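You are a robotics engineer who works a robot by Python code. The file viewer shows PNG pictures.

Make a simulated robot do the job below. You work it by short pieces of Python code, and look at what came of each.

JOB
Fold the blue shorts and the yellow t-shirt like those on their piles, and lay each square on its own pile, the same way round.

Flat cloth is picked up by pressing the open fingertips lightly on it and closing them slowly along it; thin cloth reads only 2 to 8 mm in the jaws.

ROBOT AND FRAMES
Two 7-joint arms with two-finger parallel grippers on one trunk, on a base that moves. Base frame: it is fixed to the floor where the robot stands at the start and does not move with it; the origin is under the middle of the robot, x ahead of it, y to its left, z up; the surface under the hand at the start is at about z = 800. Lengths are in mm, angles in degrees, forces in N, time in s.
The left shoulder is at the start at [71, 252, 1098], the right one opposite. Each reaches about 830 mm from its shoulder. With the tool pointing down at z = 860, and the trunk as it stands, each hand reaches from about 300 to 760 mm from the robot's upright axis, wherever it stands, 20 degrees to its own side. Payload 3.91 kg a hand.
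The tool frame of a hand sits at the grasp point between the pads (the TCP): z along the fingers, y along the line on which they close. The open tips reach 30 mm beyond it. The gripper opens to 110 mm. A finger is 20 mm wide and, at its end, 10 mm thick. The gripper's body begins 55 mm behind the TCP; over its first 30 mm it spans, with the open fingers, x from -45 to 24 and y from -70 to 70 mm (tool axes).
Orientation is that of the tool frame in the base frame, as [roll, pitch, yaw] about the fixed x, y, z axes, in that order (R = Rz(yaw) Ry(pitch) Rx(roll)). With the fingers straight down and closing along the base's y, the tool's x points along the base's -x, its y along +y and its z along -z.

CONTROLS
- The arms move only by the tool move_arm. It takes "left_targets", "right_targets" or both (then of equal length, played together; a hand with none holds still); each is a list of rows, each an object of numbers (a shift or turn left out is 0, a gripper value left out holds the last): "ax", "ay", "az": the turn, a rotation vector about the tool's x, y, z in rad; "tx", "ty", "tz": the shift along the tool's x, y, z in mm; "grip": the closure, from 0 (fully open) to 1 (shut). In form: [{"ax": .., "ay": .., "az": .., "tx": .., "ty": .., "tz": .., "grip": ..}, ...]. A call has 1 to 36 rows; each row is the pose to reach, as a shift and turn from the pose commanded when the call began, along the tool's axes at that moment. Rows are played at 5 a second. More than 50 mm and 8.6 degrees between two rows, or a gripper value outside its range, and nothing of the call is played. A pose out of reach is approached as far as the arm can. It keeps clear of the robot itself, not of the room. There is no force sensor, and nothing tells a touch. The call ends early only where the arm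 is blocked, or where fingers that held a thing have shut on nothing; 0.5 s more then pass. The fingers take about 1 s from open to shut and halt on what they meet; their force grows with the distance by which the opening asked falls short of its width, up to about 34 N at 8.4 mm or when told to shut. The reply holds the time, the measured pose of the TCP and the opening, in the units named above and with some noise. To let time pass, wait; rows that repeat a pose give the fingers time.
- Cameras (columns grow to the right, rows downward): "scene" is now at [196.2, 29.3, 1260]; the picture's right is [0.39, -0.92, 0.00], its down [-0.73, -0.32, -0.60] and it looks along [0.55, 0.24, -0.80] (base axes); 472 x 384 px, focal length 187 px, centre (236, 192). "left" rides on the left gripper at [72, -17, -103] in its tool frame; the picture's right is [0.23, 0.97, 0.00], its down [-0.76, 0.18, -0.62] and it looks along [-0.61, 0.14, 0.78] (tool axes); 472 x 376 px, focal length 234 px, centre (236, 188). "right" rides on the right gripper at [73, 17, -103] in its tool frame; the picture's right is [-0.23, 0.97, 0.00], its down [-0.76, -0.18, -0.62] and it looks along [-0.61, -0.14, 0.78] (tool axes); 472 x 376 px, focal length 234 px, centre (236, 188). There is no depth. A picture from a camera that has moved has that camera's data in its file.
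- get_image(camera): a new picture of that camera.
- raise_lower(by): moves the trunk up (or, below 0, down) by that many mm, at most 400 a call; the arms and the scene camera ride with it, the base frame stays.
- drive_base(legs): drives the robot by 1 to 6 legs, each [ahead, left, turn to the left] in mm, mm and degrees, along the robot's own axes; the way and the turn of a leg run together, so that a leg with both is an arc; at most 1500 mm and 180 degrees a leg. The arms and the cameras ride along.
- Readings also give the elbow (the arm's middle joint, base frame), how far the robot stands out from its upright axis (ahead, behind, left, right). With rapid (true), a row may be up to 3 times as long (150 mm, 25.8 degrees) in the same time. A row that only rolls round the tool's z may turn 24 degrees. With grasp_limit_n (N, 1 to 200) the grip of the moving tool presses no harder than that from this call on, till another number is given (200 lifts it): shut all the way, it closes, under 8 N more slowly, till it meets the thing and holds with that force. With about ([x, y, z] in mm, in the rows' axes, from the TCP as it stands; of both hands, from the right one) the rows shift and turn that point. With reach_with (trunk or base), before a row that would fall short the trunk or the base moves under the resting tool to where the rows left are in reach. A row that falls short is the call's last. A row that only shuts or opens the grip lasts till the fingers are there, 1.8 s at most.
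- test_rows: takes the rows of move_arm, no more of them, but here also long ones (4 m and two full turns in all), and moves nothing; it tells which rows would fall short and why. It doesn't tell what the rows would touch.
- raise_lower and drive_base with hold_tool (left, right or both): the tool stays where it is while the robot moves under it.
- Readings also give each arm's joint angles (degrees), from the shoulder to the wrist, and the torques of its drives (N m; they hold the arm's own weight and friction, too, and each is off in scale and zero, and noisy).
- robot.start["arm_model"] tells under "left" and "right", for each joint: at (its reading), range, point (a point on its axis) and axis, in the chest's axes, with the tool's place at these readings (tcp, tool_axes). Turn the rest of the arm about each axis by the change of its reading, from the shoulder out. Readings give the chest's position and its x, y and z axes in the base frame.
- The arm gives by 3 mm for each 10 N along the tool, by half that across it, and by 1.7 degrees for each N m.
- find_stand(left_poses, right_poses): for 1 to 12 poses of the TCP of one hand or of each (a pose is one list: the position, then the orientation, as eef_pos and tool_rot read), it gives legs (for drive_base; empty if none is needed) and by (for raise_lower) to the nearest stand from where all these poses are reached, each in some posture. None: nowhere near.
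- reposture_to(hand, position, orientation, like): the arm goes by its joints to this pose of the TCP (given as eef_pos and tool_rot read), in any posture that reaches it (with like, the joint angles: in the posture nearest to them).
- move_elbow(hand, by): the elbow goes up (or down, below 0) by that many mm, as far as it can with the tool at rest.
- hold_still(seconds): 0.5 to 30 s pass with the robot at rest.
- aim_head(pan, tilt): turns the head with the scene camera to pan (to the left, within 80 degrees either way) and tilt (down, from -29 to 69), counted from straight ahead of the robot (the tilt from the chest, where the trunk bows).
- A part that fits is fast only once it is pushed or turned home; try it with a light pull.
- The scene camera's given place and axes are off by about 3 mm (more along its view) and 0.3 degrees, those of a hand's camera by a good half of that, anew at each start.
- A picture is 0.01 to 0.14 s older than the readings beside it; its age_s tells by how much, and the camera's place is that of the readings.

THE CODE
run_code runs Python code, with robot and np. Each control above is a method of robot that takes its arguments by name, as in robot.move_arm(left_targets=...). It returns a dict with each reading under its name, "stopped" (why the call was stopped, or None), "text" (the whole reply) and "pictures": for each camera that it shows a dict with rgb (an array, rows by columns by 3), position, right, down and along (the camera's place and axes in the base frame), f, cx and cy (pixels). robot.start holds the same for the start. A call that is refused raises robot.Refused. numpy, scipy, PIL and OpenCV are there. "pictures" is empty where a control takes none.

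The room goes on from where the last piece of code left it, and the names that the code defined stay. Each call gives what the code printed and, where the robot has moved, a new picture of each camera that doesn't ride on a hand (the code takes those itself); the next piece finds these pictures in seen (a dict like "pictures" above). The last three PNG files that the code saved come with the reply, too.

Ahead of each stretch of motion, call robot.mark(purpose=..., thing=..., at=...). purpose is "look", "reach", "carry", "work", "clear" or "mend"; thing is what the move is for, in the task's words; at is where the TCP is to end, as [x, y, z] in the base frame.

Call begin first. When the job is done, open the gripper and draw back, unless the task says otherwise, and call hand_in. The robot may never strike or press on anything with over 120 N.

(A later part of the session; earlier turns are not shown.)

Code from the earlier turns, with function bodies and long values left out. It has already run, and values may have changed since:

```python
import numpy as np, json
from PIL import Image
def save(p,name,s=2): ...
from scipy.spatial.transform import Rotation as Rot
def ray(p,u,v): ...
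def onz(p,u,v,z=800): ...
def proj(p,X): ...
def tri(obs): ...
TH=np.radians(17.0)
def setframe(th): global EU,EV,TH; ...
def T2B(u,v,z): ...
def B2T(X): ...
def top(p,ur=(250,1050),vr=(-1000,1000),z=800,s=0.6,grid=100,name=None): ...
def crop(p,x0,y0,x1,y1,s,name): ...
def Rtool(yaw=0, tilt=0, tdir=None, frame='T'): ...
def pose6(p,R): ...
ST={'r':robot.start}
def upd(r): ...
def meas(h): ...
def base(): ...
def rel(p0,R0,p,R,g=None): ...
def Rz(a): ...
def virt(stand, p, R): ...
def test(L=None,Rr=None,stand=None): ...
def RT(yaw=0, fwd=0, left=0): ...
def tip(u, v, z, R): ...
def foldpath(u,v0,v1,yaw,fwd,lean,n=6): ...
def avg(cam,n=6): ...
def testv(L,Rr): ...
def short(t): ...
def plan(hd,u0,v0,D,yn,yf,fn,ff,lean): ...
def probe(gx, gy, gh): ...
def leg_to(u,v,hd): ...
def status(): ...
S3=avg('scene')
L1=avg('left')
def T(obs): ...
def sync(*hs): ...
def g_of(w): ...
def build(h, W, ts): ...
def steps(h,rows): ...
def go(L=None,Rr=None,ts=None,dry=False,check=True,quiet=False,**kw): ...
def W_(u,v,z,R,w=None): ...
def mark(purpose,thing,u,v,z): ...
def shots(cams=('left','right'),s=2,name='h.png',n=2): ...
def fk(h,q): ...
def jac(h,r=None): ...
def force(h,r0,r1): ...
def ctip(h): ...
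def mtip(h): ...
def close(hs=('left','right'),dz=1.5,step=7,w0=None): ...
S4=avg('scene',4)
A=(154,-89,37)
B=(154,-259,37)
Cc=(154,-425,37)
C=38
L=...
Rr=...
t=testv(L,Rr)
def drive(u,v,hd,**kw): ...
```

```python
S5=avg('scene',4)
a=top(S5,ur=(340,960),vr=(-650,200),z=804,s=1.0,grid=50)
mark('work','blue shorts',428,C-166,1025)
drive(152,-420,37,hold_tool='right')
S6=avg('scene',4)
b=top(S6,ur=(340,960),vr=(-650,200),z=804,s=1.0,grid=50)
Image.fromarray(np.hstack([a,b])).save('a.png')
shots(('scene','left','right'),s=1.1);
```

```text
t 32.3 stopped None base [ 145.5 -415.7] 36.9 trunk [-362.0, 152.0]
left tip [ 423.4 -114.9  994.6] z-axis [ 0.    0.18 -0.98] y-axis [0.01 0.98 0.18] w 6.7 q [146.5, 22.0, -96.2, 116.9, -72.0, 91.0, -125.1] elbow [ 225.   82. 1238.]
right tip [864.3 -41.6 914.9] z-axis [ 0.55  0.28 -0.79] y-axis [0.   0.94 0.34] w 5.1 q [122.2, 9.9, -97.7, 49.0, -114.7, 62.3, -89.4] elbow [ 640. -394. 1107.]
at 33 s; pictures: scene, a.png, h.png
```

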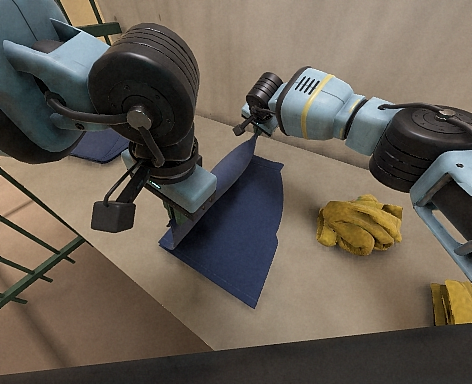

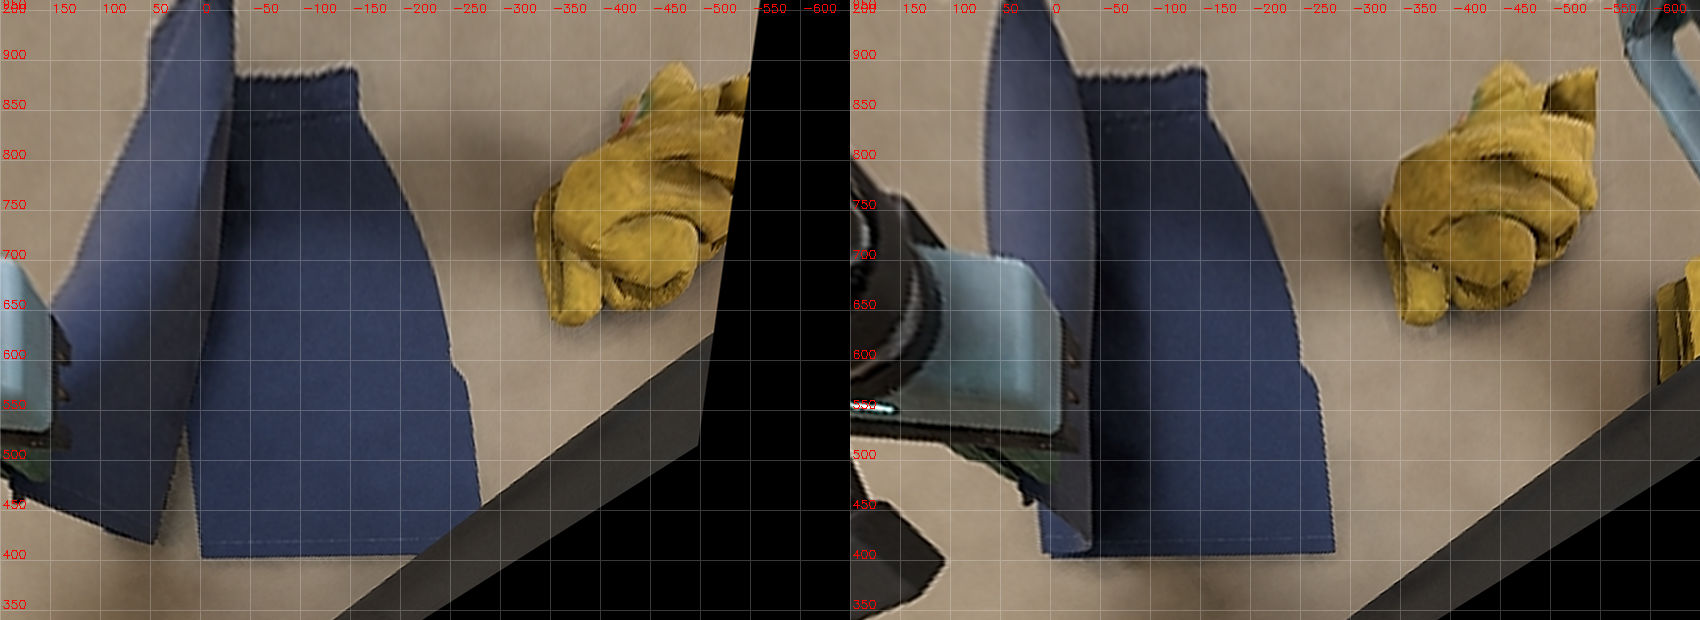

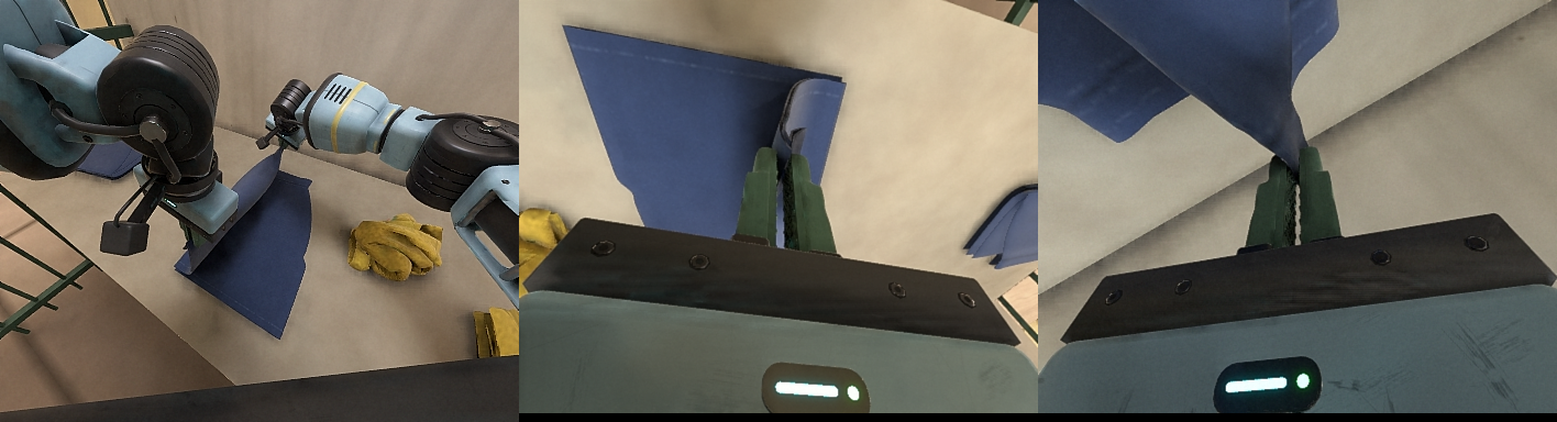

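```python
mark('work','blue shorts',426,-245,850)
go([W_(425,-175,925,RT(0,0,24)),W_(427,-215,865,RT(0,0,35)),W_(428,-228,826,RT(0,0,40))],
   [W_(866,-70,885,RT(0,30,28)),W_(868,-93,852,RT(0,27,36)),W_(868,-102,828,RT(0,25,40))],[4,8,12])
S7,L3,R3=shots(('scene','left','right'),s=1.1)
a=top(S7,ur=(340,960),vr=(-350,150),z=808,s=1.0,grid=50)
b=top(L3,ur=(340,650),vr=(-320,-70),z=808,s=2.0,grid=50)
c=top(R3,ur=(650,960),vr=(-200,50),z=808,s=2.0,grid=50)
Image.fromarray(np.hstack([a,b,c])).save('a.png')
```

```text
rows 12
t 36.5 stopped None base [ 145.5 -415.9] 36.9 trunk [-362.0, 152.0]
left tip [ 428.2 -227.9  826. ] z-axis [ 0.    0.64 -0.77] y-axis [0.   0.77 0.64] w 6.2 q [118.0, -15.8, -106.8, 105.5, -99.7, 114.5, -95.0] elbow [ 374.  -77. 1079.]
right tip [ 868.2 -102.2  828.4] z-axis [ 0.42  0.58 -0.69] y-axis [0.   0.77 0.64] w 4.8 q [110.5, 32.2, -94.8, 72.3, -122.9, 38.1, -76.8] elbow [ 682. -518. 1046.]
at 36 s; pictures: scene, h.png, a.png
```

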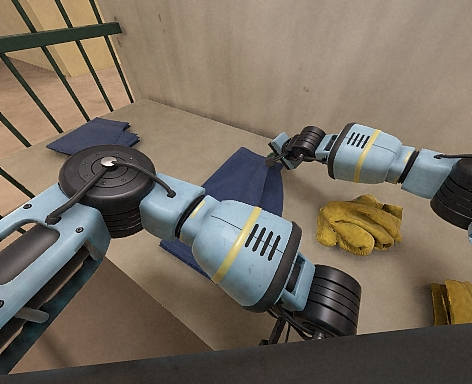

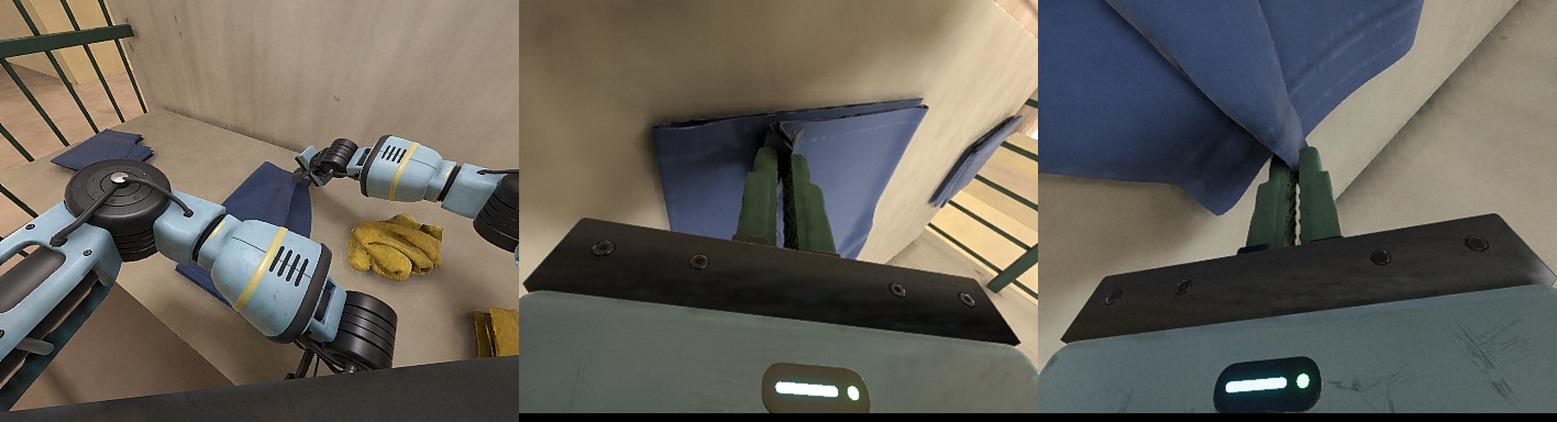

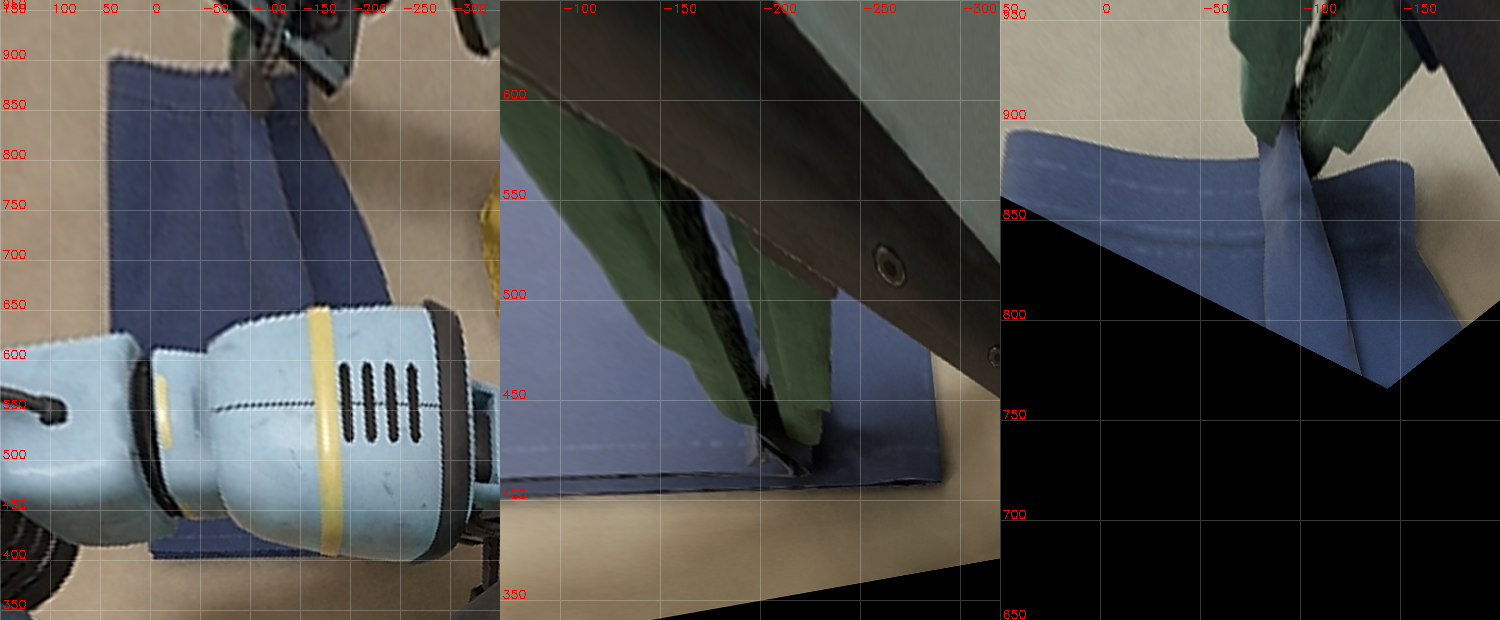

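```python
mark('clear','blue shorts',428,-320,900)
go([W_(428,-238,826,RT(0,0,28),40),W_(428,-275,826,RT(0,0,22),44),W_(428,-320,850,RT(0,0,20),44)],
   [W_(868,-112,830,RT(0,25,28),40),W_(868,-150,830,RT(0,25,22),44),W_(865,-195,855,RT(0,25,20),44)],[4,7,10])
S8,L4,R4=shots(('scene','left','right'),s=1.1)
```

```text
rows 10 TEST: left hand would fall short: row 9, 10 (row 9: the arm would meet the robot's body; short by 9.0 mm and 0.0 degrees; the last pose is in reach with the trunk moved by 50.0 mm; with reach_with the robot looks for a place from which the rows are in reach)
Traceback (most recent call last):
  File "code24", line 2, in <module>
    go([W_(428,-238,826,RT(0,0,28),40),W_(428,-275,826,RT(0,0,22),44),W_(428,-320,850,RT(0,0,20),44)],
    ~~^^^^^^^^^^^^^^^^^^^^^^^^^^^^^^^^^^^^^^^^^^^^^^^^^^^^^^^^^^^^^^^^^^^^^^^^^^^^^^^^^^^^^^^^^^^^^^^^
  File "code15", line 51, in go
    if not dry: raise RuntimeError('not played')
                ^^^^^^^^^^^^^^^^^^^^^^^^^^^^^^^^
RuntimeError: not played
at 36 s; pictures: scene
```

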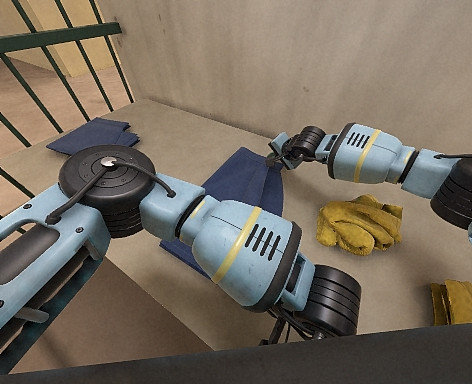

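```python
go([W_(428,-238,826,RT(0,0,28),40),W_(430,-275,826,RT(0,0,20),44),W_(440,-305,850,RT(0,0,10),44)],
   [W_(868,-112,830,RT(0,25,28),40),W_(868,-150,830,RT(0,25,22),44),W_(865,-190,855,RT(0,25,15),44)],[4,7,10])
S8,L4,R4=shots(('scene','left','right'),s=1.1)
```

```text
rows 10
t 39.1 stopped None base [ 145.5 -415.9] 36.9 trunk [-362.0, 152.0]
left tip [ 440.3 -305.9  849.9] z-axis [-0.    0.17 -0.99] y-axis [0.   0.99 0.17] w 44.4 q [120.1, -10.1, -95.5, 108.0, -92.9, 94.5, -98.7] elbow [ 365.  -45. 1096.]
right tip [ 865.  -190.7  855.2] z-axis [ 0.42  0.24 -0.88] y-axis [-0.    0.97  0.26] w 42.6 q [120.6, 35.9, -99.8, 78.9, -112.1, 63.6, -89.4] elbow [ 689. -537. 1096.]
at 39 s; pictures: scene, h.png
```

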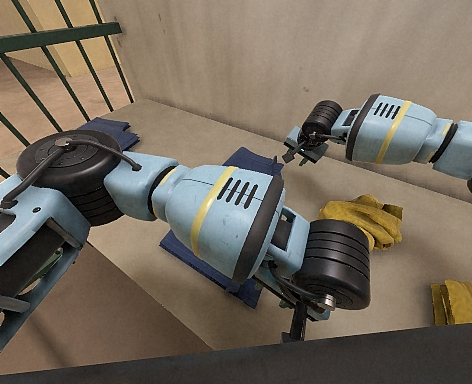

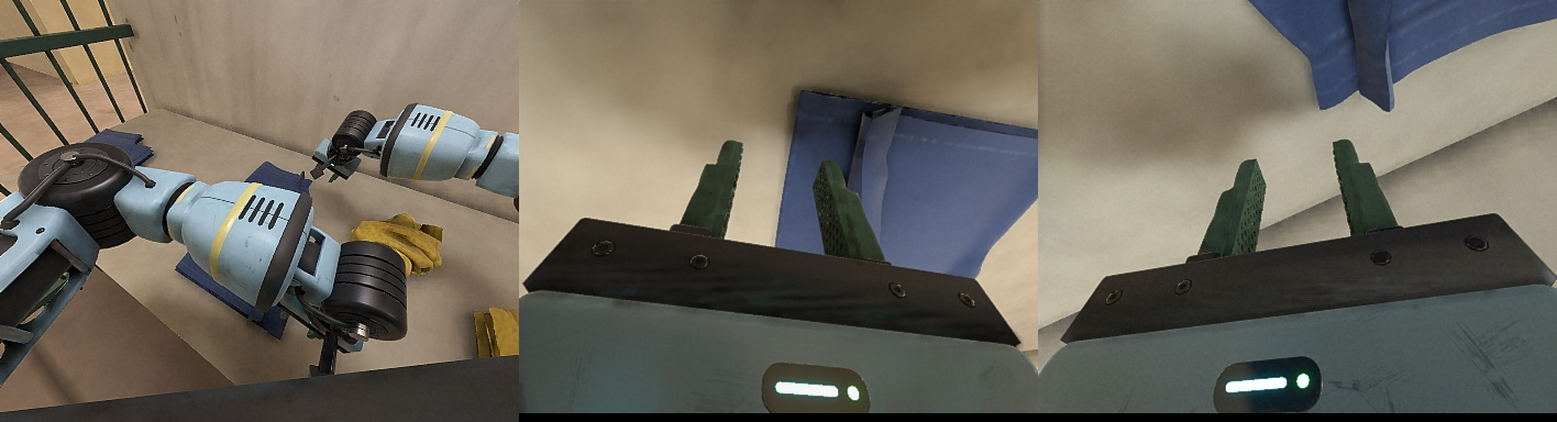

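```python
N=(130,-105,0)
def H(u,v,z,yaw,fwd=0,left=0,st=None): return tip(u,v,z,RT(yaw,fwd,left))+(st,)
for yl in (90,-90):
  for yr in (90,-90):
    L=[H(600,120,950,yl/2,st=N),H(632,15,900,yl,st=N),H(632,15,803,yl,st=N),H(632,15,1080,yl,st=N),H(632,15,1000,yl,20,st=N),H(520,15,850,yl,45,st=N)]
    Rr=[H(600,-300,950,yr/2,st=N),H(632,-230,900,yr,st=N),H(632,-230,803,yr,st=N),H(632,-230,1080,yr,st=N),H(632,-230,1000,yr,20,st=N),H(520,-230,850,yr,45,st=N)]
    print(yl,yr,short(testv(L,Rr)))
a=top(L4,ur=(340,650),vr=(-320,-70),z=812,s=2.0,grid=50)
c=top(R4,ur=(650,960),vr=(-250,0),z=812,s=2.0,grid=50)
Image.fromarray(np.hstack([a,c])).save('a.png')
```

```text
90 90 left hand would fall short: row 6 (row 6: joint 4 at its end (1 is at the shoulder); short by 63.0 mm and 10.0 degrees; the last pose is in reach with the trunk moved by 50.0 mm | right hand would fall short: row 2, 3, 4, 5, 6 (row 2: joint 7 at its end (1 is at the shoulder); short by 57.0 mm and 28.0 degrees; the last pose is in reach with the trunk moved by 100.0 mm
90 -90 left hand would fall short: row 6 (row 6: joint 4 at its end (1 is at the shoulder); short by 63.0 mm and 10.0 degrees; the last pose is in reach with the trunk moved by 50.0 mm | right hand would fall short: row 6 (row 6: joint 4 at its end (1 is at the shoulder); short by 66.0 mm and 8.0 degrees; the last pose is in reach with the trunk moved by 100.0 mm
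-90 90 left hand would fall short: row 2, 3, 4, 5, 6 (row 2: joint 7 at its end (1 is at the shoulder); short by 79.0 mm and 30.0 degrees; the last pose is in reach with the trunk moved by 50.0 mm | right hand would fall short: row 2, 3, 4, 5, 6 (row 2: joint 7 at its end (1 is at the shoulder); short by 57.0 mm and 28.0 degrees; the last pose is in reach with the trunk moved by 100.0 mm
-90 -90 left hand would fall short: row 2, 3, 4, 5, 6 (row 2: joint 7 at its end (1 is at the shoulder); short by 79.0 mm and 30.0 degrees; the last pose is in reach with the trunk moved by 50.0 mm | right hand would fall short: row 6 (row 6: joint 4 at its end (1 is at the shoulder); short by 66.0 mm and 8.0 degrees; the last pose is in reach with the trunk moved by 100.0 mm
at 39 s; pictures: scene, a.png
```

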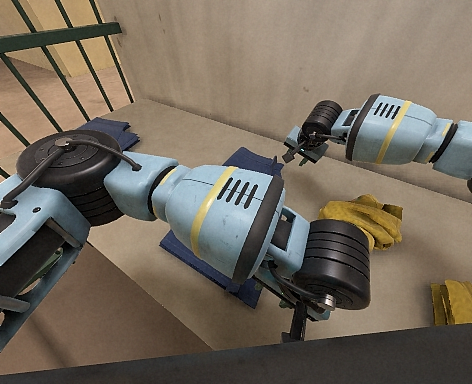

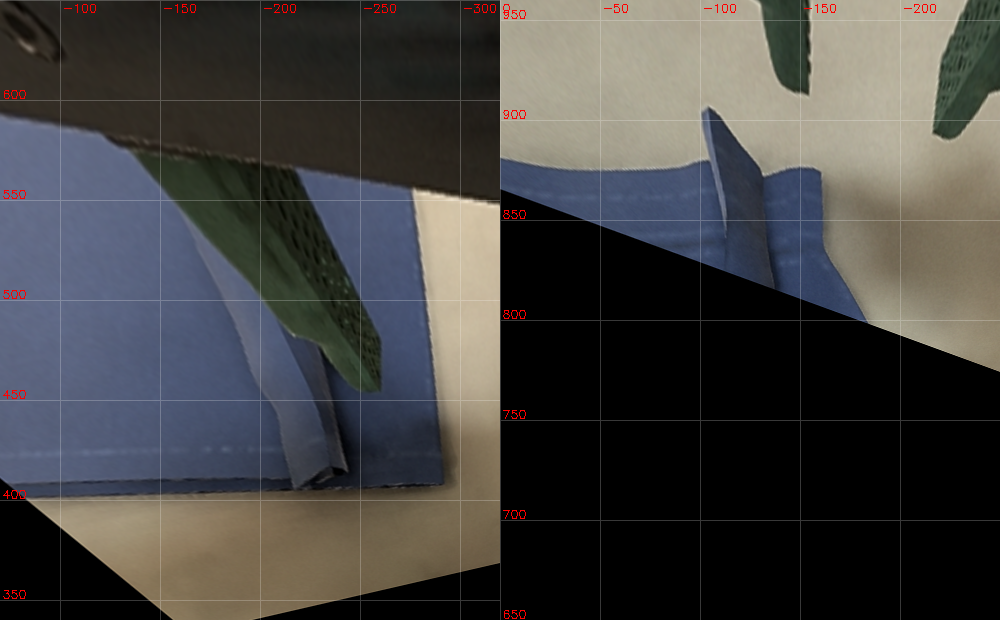

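```python
def RB(x,y,z,yaw=0,w=None,fwd=0,left=0):
    # pose given in the robot's present axes (tips at x,y,z)
    b,h=base(); M=Rz(h-TH); R=M@RT(yaw,fwd,left)
    return (b+Rz(h)@np.array([x,y,z])-30*R[:,2],R,w)
mark('clear','blue shorts',450,0,960)
go([W_(445,-280,910,RT(10,0,5)),RB(490,250,940,45,60)],[W_(855,-210,905,RT(0,20,10)),RB(500,-290,950,-45,None)],[3,13])
mark('reach','blue shorts',630,-395,980)
drive(130,-105,0)
r=upd(robot.aim_head(pan=0,tilt=52))
S9=avg('scene',4);save(S9,'a.png')
top(S9,ur=(340,960),vr=(-600,200),z=810,s=1.4,grid=50,name='b.png');
```

```text
rows 15
t 42.9 stopped None base [ 145.5 -415.9] 36.9 trunk [-362.0, 152.0]
left tip [386.3  78.  940.6] z-axis [-0.  0. -1.] y-axis [-0.99  0.14  0.  ] w 60.5 q [122.6, 51.2, -82.3, 109.4, -85.1, 98.8, -76.5] elbow [  95.  162. 1112.]
right tip [ 719.5 -349.   949.9] z-axis [ 0. -0. -1.] y-axis [ 0.14  0.99 -0.  ] w 42.6 q [133.5, 55.6, -94.9, 106.4, -81.0, 94.0, -84.1] elbow [ 678. -653. 1144.]
t 46.4 stopped None base [ 134.7 -100.5] -0.5 trunk [-361.0, 153.0]
left tip [621.9 143.3 940.3] z-axis [ 0.  0. -1.] y-axis [-0.7   0.72  0.  ] w 60.5 q [122.6, 51.1, -82.3, 109.4, -85.2, 98.7, -76.4] elbow [ 442.  388. 1112.]
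right tip [ 626.8 -397.3  949.9] z-axis [ 0. -0. -1.] y-axis [ 0.72  0.7  -0.  ] w 42.6 q [133.5, 55.5, -94.9, 106.4, -81.1, 94.0, -84.1] elbow [ 408. -613. 1144.]
at 48 s; pictures: scene, a.png, b.png
```

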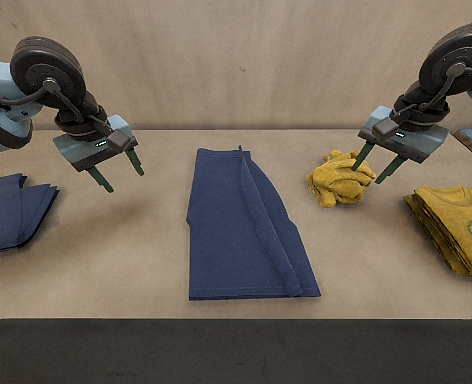

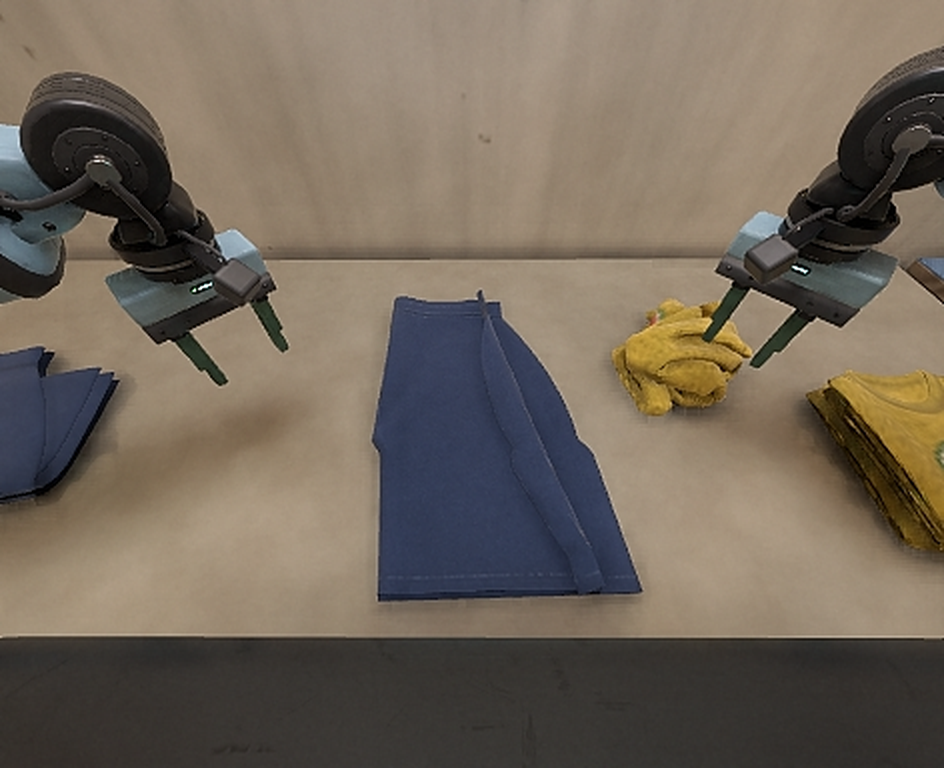

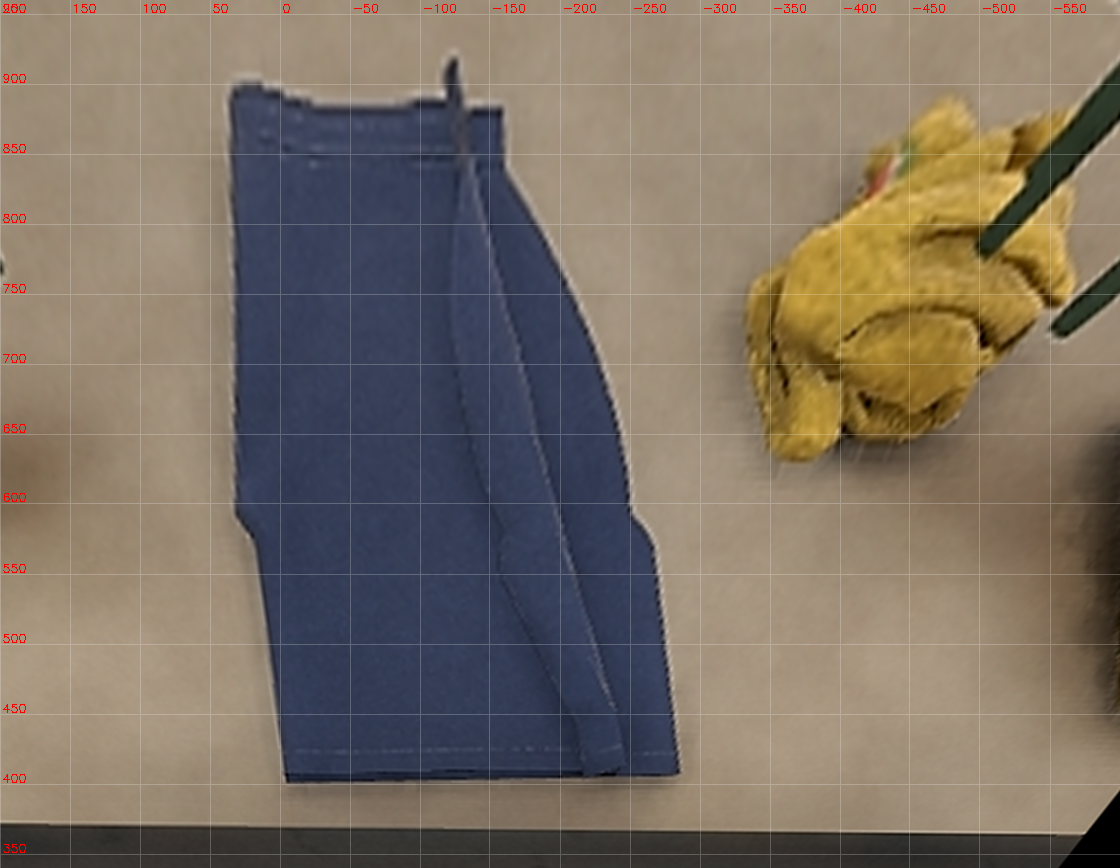

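```python
mark('mend','blue shorts',520,-245,850)
Ra=RT(-20,15);Rb=RT(-30,0)
go(None,[W_(740,-170,915,RT(-25,10),0),W_(808,-95,860,Ra),W_(810,-95,819,Ra),W_(800,-150,818,Ra),W_(740,-185,818,RT(-25,8)),W_(660,-212,818,Rb)],[6,10,13,17,20,24])
S10,R5=shots(('scene','right'),s=1.6)
```

```text
rows 27
t 53.4 stopped None base [ 134.9 -100.3] -0.5 trunk [-361.0, 153.0]
left tip [622.  143.1 940.3] z-axis [-0.  0. -1.] y-axis [-0.7   0.72  0.  ] w 60.5 q [122.7, 51.1, -82.2, 109.4, -85.1, 98.8, -76.4] elbow [ 442.  389. 1111.]
right tip [ 660.2 -211.9  818.3] z-axis [ 0.  0. -1.] y-axis [0.5  0.87 0.01] w 0.0 q [119.6, 26.6, -99.3, 93.9, -91.2, 80.3, -83.2] elbow [ 512. -480. 1089.]
at 53 s; pictures: scene, h.png
```

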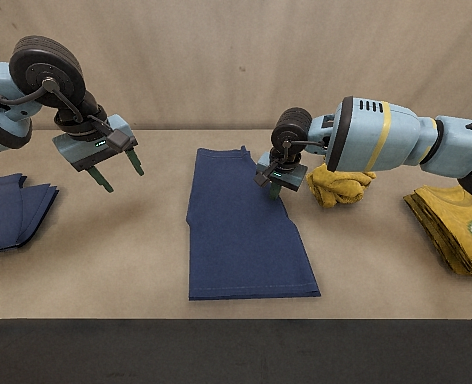

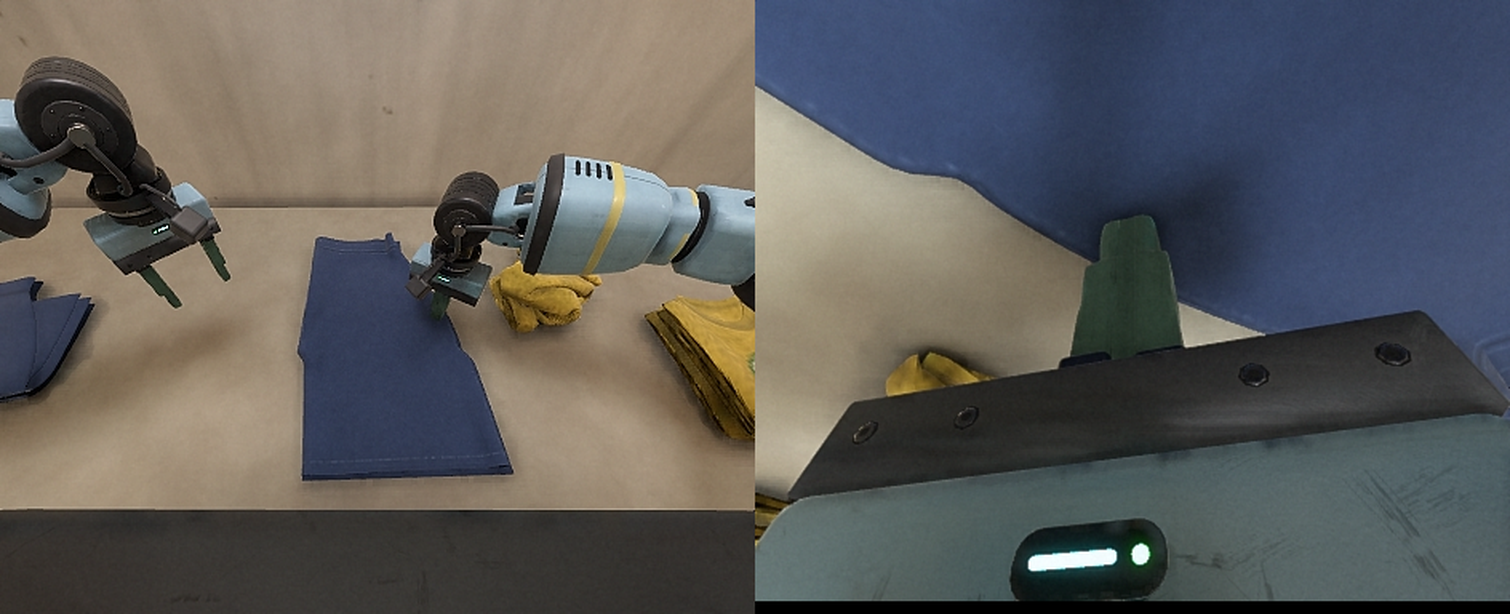

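```python
S10=avg('scene',8)
crop(S10,185,135,275,185,10,'a.png')
top(S10,ur=(340,960),vr=(-400,100),z=810,s=1.4,grid=50,name='b.png');
```

```text
at 53 s; pictures: a.png, b.png
```

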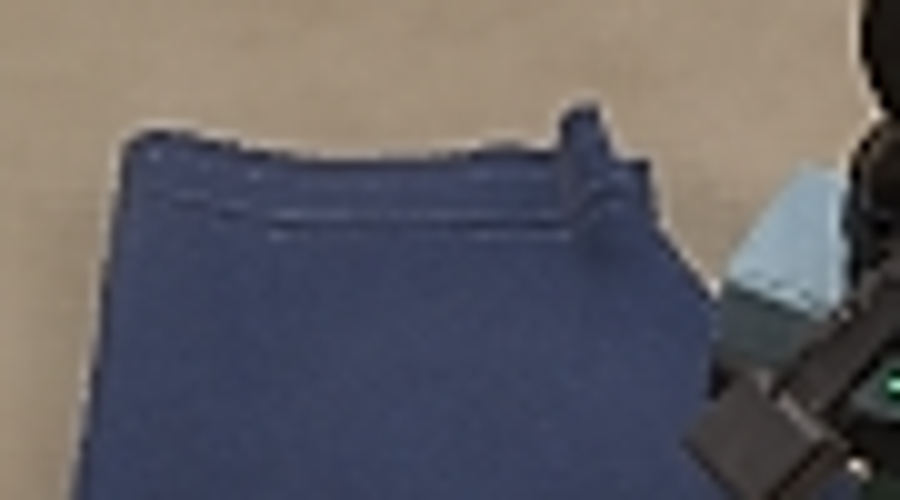

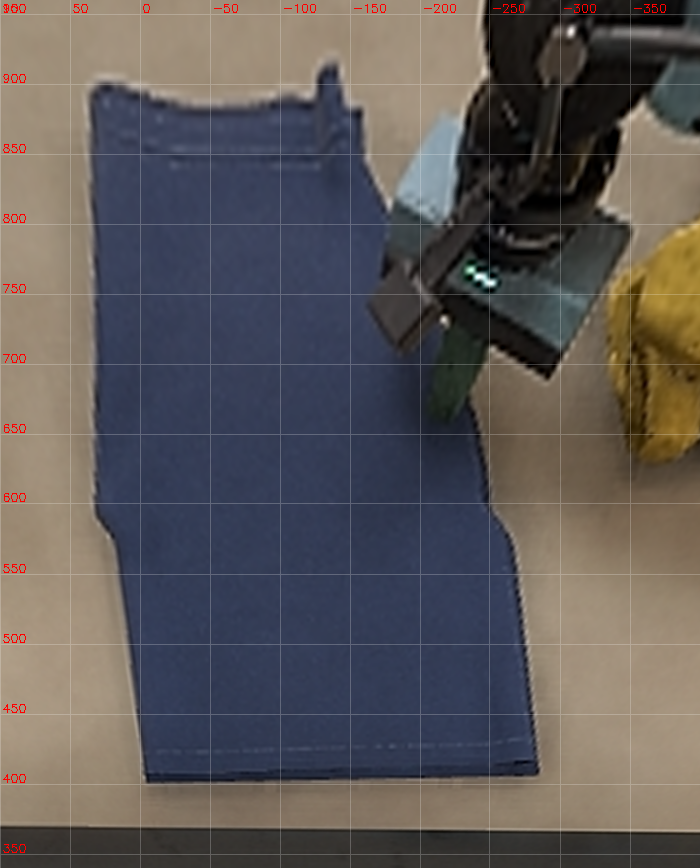

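```python
def onu(p,x,y,u):
    d=B2T(ray(p,x,y));o=B2T(p['position']);return (o+d*(u-o[0])/d[0]).round()
def onv(p,x,y,v):
    d=B2T(ray(p,x,y));o=B2T(p['position']);return (o+d*(v-o[1])/d[1]).round()
print(onu(S3,167,35,1038),onu(S3,172,115,1038),onu(S6,118,28,1038))
print(T([(S3,168,35),(S6,119,28)]))
# bar ends below the lower rail, seen by scene and left cameras
print(T([(S3,105,291),(L1,294,102)]),T([(S3,82,314),(L1,320,83)]),T([(S3,55,340),(L1,348,62)]))
print(T([(S3,105,291),(L1,320,83)]),T([(S3,82,314),(L1,348,62)]),T([(S3,55,340),(L1,379,39)]))
```

```text
[1038.  829. 1124.] [1038.  932.  748.] [1038.  837. 1126.]
(array([1024.3,  807.5, 1128.4]), [array([-0. , -0.2]), array([0.1, 0.2])])
(array([243.1, 715. , 300.5]), [array([  4.3, -12.5]), array([  6.8, -15.2])]) (array([133. , 725.6, 279.8]), [array([  6.5, -14.5]), array([  8.9, -16.5])]) (array([ 21.4, 733.3, 265.8]), [array([  9.6, -16.6]), array([ 11.5, -17.8])])
(array([162.7, 851.5,  46.7]), [array([-0.5,  0.5]), array([-0.6,  0.5])]) (array([ 28.8, 847.4,  52.4]), [array([-0.3,  0.3]), array([-0.3,  0.2])]) (array([-99.5, 840.2,  68.7]), [array([ 0., -0.]), array([ 0.1, -0.1])])
at 53 s; pictures: none, as the robot has not moved
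```

```python
PA=np.radians(14.2)
def ab(a,b): return a*np.cos(PA)-b*np.sin(PA), a*np.sin(PA)+b*np.cos(PA)
def RP(side,tilt,lean=0,ang=14.2):
    return Rz(np.radians(ang))@Rot.from_rotvec(-EV*np.radians(tilt)).as_matrix()@RT(90*side,0,-lean*side)
def PP(a,b,z,side,tilt,lean=8): return tip(*ab(a,b),z,RP(side,tilt,lean))
def worst_elbow(st,pose,side=1,dz=0):
    h=np.radians(st[2]);S=np.array([st[0]+71*np.cos(h)-side*252*np.sin(h),st[1]+71*np.sin(h)+side*252*np.cos(h),1098+dz])
    Wr=B2T(pose[0]-190*pose[1][:,2]);d=Wr-S;n=np.linalg.norm(d);e=d/n
    x=(334**2-309**2+n*n)/(2*n);hh=np.sqrt(max(0,334**2-x*x));m=S+e*x
    return round(m[1]+hh*np.sqrt(1-e[1]**2)),round(n)
def drape(side,b,t0=60,t1=45): return [PP(880,b,1110,side,t0),PP(760,b,980,side,(t0+t1)/2),PP(635,b,862,side,t1),PP(590,b,890,side,t1)]
for st in [(60,150,20),(100,150,20),(60,200,20),(85,100,30),(85,150,30),(120,150,30),(85,200,30),(140,100,40),(140,150,40),(110,150,40),(110,200,40)]:
    L=[H(632,15,803,90,0,-8,st=N),H(632,15,1100,90,40,-8,st=N)]+[p+(st,) for p in drape(1,533)]
    Rr=[H(632,-215,803,-90,0,8,st=N),H(632,-215,1100,-90,40,8,st=N)]+[p+(st,) for p in drape(-1,303)]
    print(st,[worst_elbow(st,p) for p in drape(1,533)],short(testv(L,Rr)))
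```

```text
(60, 150, 20) [(679, 591), (734, 480), (745, 392), (742, 348)] right hand would fall short: row 3 (row 3: the arm would meet the robot's body; short by 27.0 mm and 2.0 degrees
(100, 150, 20) [(705, 558), (742, 448), (743, 363), (733, 321)] right hand would fall short: row 3 (row 3: the arm would meet the robot's body; short by 13.0 mm and 1.0 degrees
(60, 200, 20) [(730, 567), (781, 453), (795, 361), (794, 315)] every row is in reach
(85, 100, 30) [(574, 638), (672, 531), (688, 445), (686, 403)] every row is in reach
(85, 150, 30) [(652, 611), (721, 501), (737, 411), (737, 367)] every row is in reach
(120, 150, 30) [(682, 582), (730, 473), (737, 386), (732, 343)] every row is in reach
(85, 200, 30) [(708, 587), (768, 474), (786, 382), (788, 335)] every row is in reach
(140, 100, 40) [(568, 638), (660, 532), (673, 447), (669, 407)] every row is in reach
(140, 150, 40) [(646, 609), (710, 500), (723, 412), (720, 369)] every row is in reach
(110, 150, 40) [(604, 634), (700, 524), (721, 434), (722, 390)] every row is in reach
(110, 200, 40) [(674, 610), (748, 497), (770, 405), (773, 358)] every row is in reach
at 53 s; pictures: scene
```

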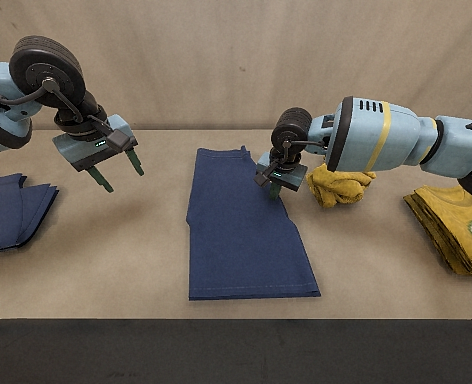

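```python
mark('reach','blue shorts',636,-222,836)
RL=RT(90,0,-8);RR=RT(-90,0,8)
go([W_(628,60,900,RT(70,0,-4),66),W_(631,10,850,RL,70),W_(631,8,818,RL,70)],[W_(648,-218,842,RT(-50,0,3),30),W_(636,-221,838,RR,70),W_(636,-221,818,RR,70)],[4,10,13])
r0=ST['r']
r=go([W_(631,8,807,RL)],[W_(636,-221,807,RR)],[3],quiet=True)
print([(h,(mtip(h)-ctip(h)).round(1),force(h,r0,r).round(1)) for h in ('left','right')])
shots(s=1.6);
```

```text
rows 13
t 56.5 stopped None base [ 134.9 -100.3] -0.5 trunk [-361.0, 153.0]
left tip [630.8   7.6 818.7] z-axis [-0.   -0.14 -0.99] y-axis [-1. -0.  0.] w 70.4 q [109.9, 35.2, -87.7, 103.8, -95.6, 81.1, -21.1] elbow [ 495.  315. 1048.]
right tip [ 635.7 -220.7  818.1] z-axis [ 0.    0.14 -0.99] y-axis [ 1. -0.  0.] w 69.7 q [118.3, 34.5, -98.5, 102.3, -90.2, 73.6, -23.1] elbow [ 492. -521. 1085.]
[('left', array([-0.2, -0.9,  2.4]), array([ 0.1, -0.3,  3.7])), ('right', array([-0.3, -0.2,  0.6]), array([ 0.6, -0.1, -0.2]))]
at 57 s; pictures: scene, h.png
```

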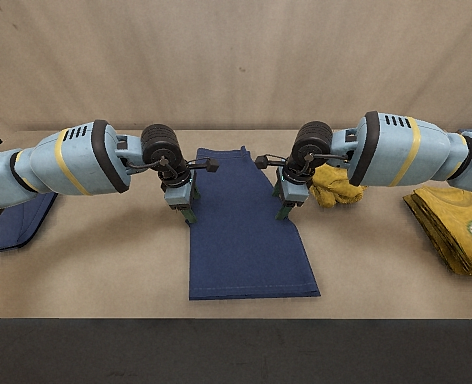

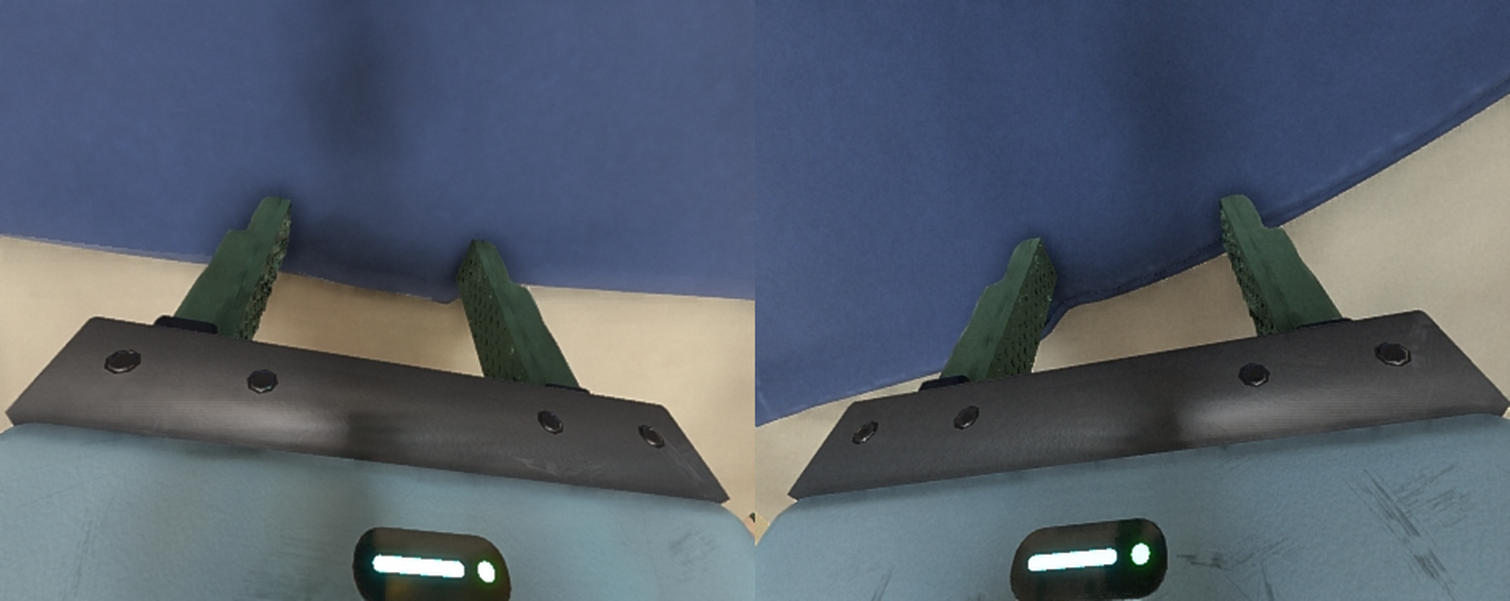

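```python
r=go([W_(631,8,805.5,RL)],[W_(636,-221,803.5,RR)],[1],quiet=True)
print([(h,(mtip(h)-ctip(h)).round(1),force(h,r0,r).round(1)) for h in ('left','right')])
close(dz=0.5,step=12)
shots(s=1.6);
```

```text
[('left', array([ 0.1, -0.8,  3.4]), array([-0.5, -1.7,  7.7])), ('right', array([-0.1, -0.1,  0.7]), array([-0.1, -0.1,  1.4]))]
t 70.3 stopped None base [ 134.9 -100.3] -0.5 trunk [-361.0, 153.0]
left tip [631.5   7.1 808.8] z-axis [ 0.   -0.14 -0.99] y-axis [-1. -0. -0.] w 8.1 q [108.9, 35.1, -88.0, 103.6, -97.1, 80.2, -21.0] elbow [ 494.  314. 1043.]
right tip [ 635.9 -220.4  805.5] z-axis [ 0.    0.15 -0.99] y-axis [1. 0. 0.] w 7.6 q [116.9, 34.4, -98.8, 101.6, -91.3, 72.5, -23.6] elbow [ 492. -519. 1078.]
at 70 s; pictures: scene, h.png
```

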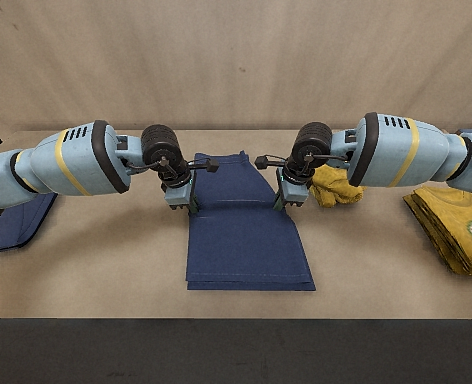

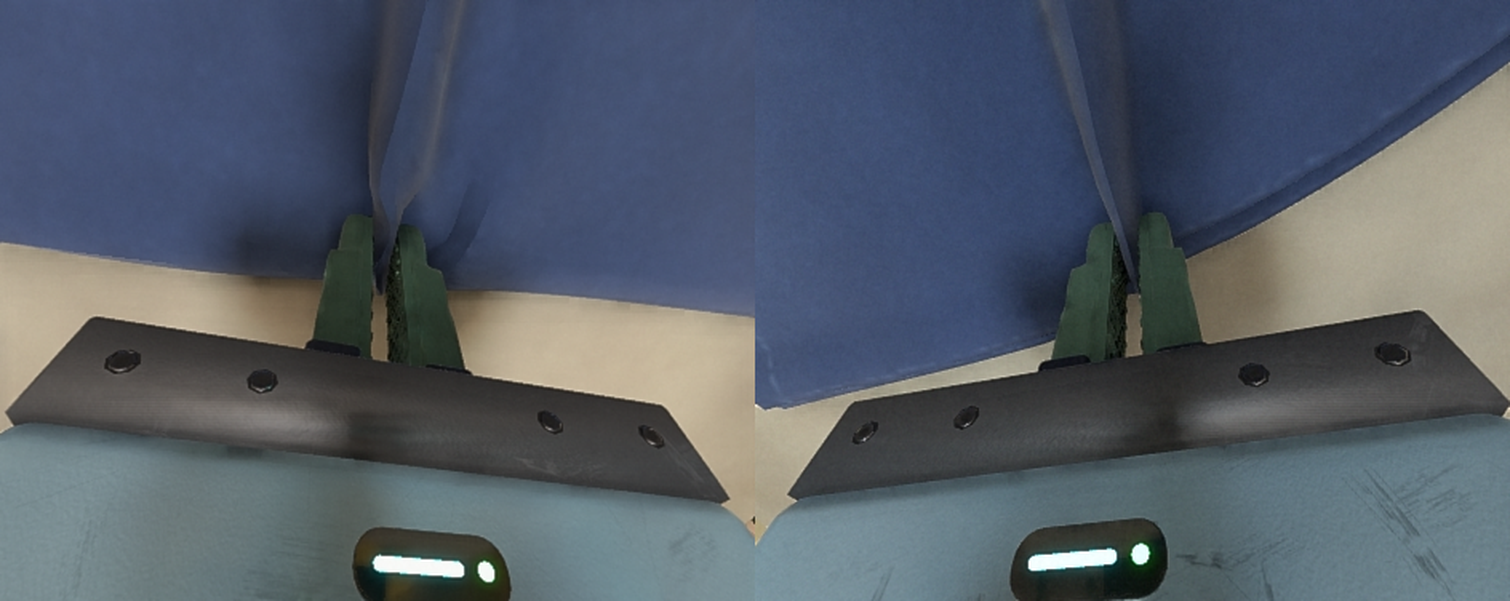

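```python
S11=avg('scene',4)
a=top(S11,ur=(340,960),vr=(-400,100),z=808,s=1.2,grid=50)
mark('work','blue shorts',636,-221,900)
go([W_(631,8,870,RL)],[W_(636,-221,868,RR)],[5])
S12=avg('scene',4)
b=top(S12,ur=(340,960),vr=(-400,100),z=808,s=1.2,grid=50)
Image.fromarray(np.hstack([a,b])).save('a.png')
shots(s=1.6);
```

```text
rows 5
t 71.7 stopped None base [ 134.8 -100.3] -0.5 trunk [-361.0, 153.0]
left tip [630.6   7.2 870.6] z-axis [-0.   -0.14 -0.99] y-axis [-1. -0.  0.] w 7.6 q [114.0, 35.3, -84.0, 104.9, -91.1, 86.2, -20.2] elbow [ 497.  316. 1071.]
right tip [ 635.6 -220.5  868.3] z-axis [ 0.    0.14 -0.99] y-axis [ 1. -0.  0.] w 7.6 q [122.0, 35.2, -94.7, 103.3, -85.9, 78.6, -22.9] elbow [ 490. -524. 1106.]
at 72 s; pictures: scene, a.png, h.png
```

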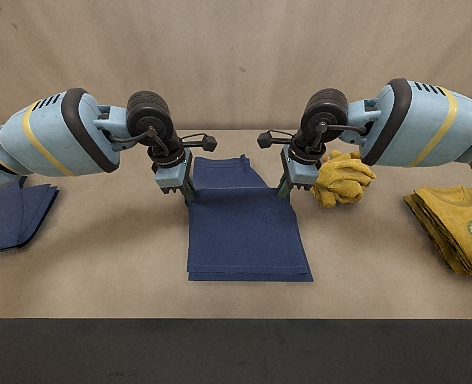

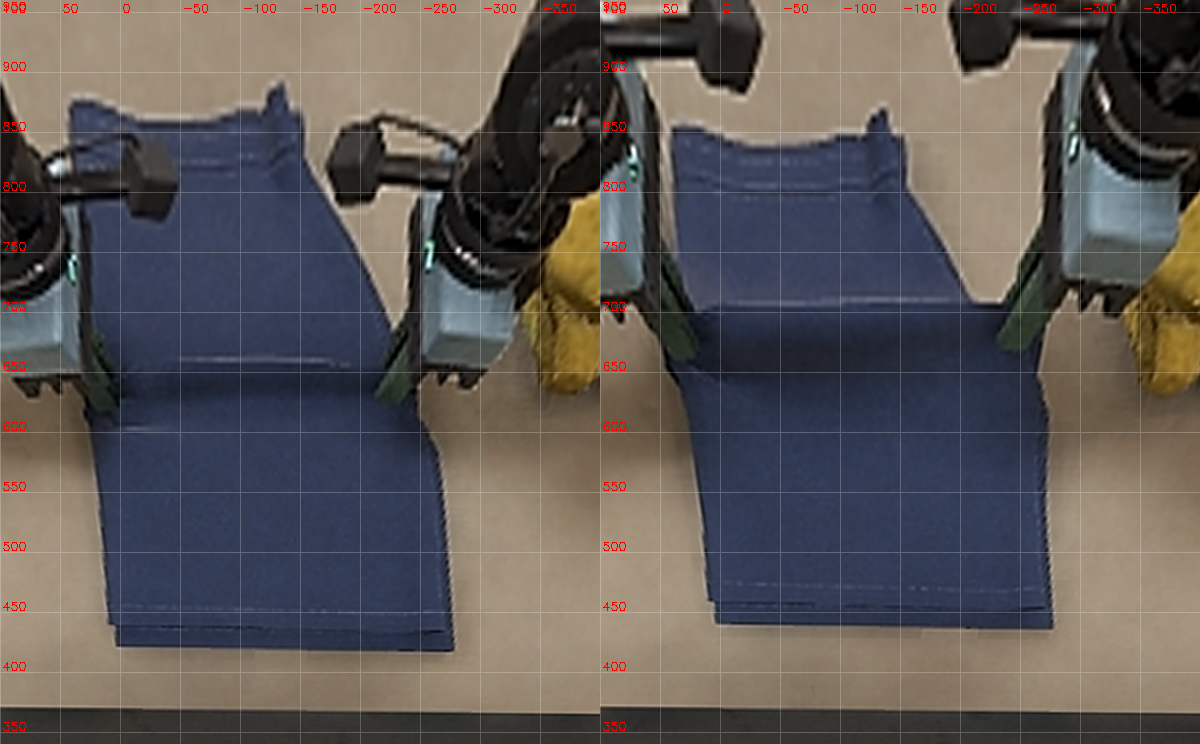

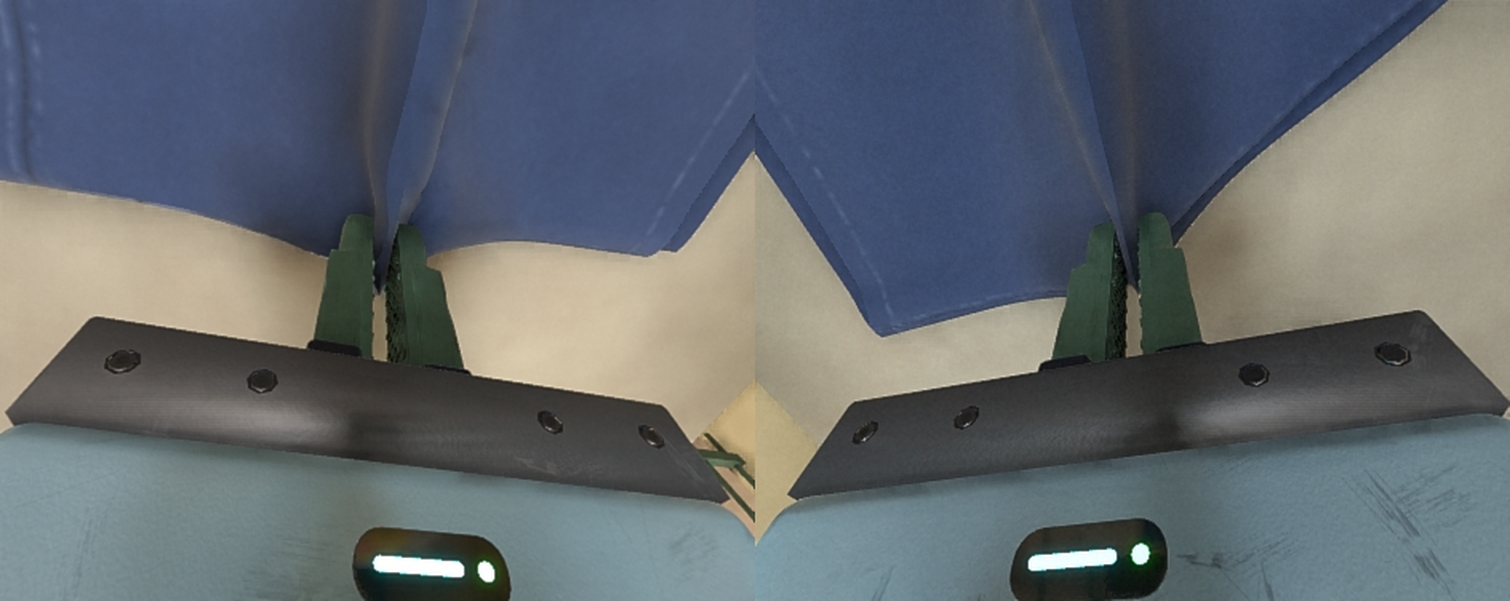

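```python
PS=(100,105,30)
def V(st,pose): return virt(st,pose[0],pose[1])+(None,)
mark('carry','blue shorts',751,-40,1135)
go([W_(631,8,1000,RT(90,8,-8)),W_(680,50,1090,RT(90,20,-8)),V(PS,PP(700,533,1115,1,30))],[W_(636,-221,1000,RT(-90,8,8)),W_(665,-179,1090,RT(-90,20,8)),V(PS,PP(700,304,1115,-1,30))],[6,12,18])
shots(('scene','left','right'),s=1.1);
```

```text
rows 18
t 76.5 stopped None base [ 134.9 -100.3] -0.5 trunk [-361.0, 153.0]
left tip [ 817.6  175.2 1114.3] z-axis [ 0.44 -0.27 -0.86] y-axis [-0.83  0.24 -0.5 ] w 7.4 q [130.7, 41.2, -69.8, 69.8, -90.7, 87.4, -78.0] elbow [ 472.  346. 1158.]
right tip [ 752.3  -44.8 1114.8] z-axis [ 0.52 -0.   -0.86] y-axis [ 0.83 -0.24  0.5 ] w 7.4 q [145.7, -2.3, -90.5, 64.7, -94.7, 87.4, -9.4] elbow [ 502. -313. 1241.]
at 78 s; pictures: scene, h.png
```

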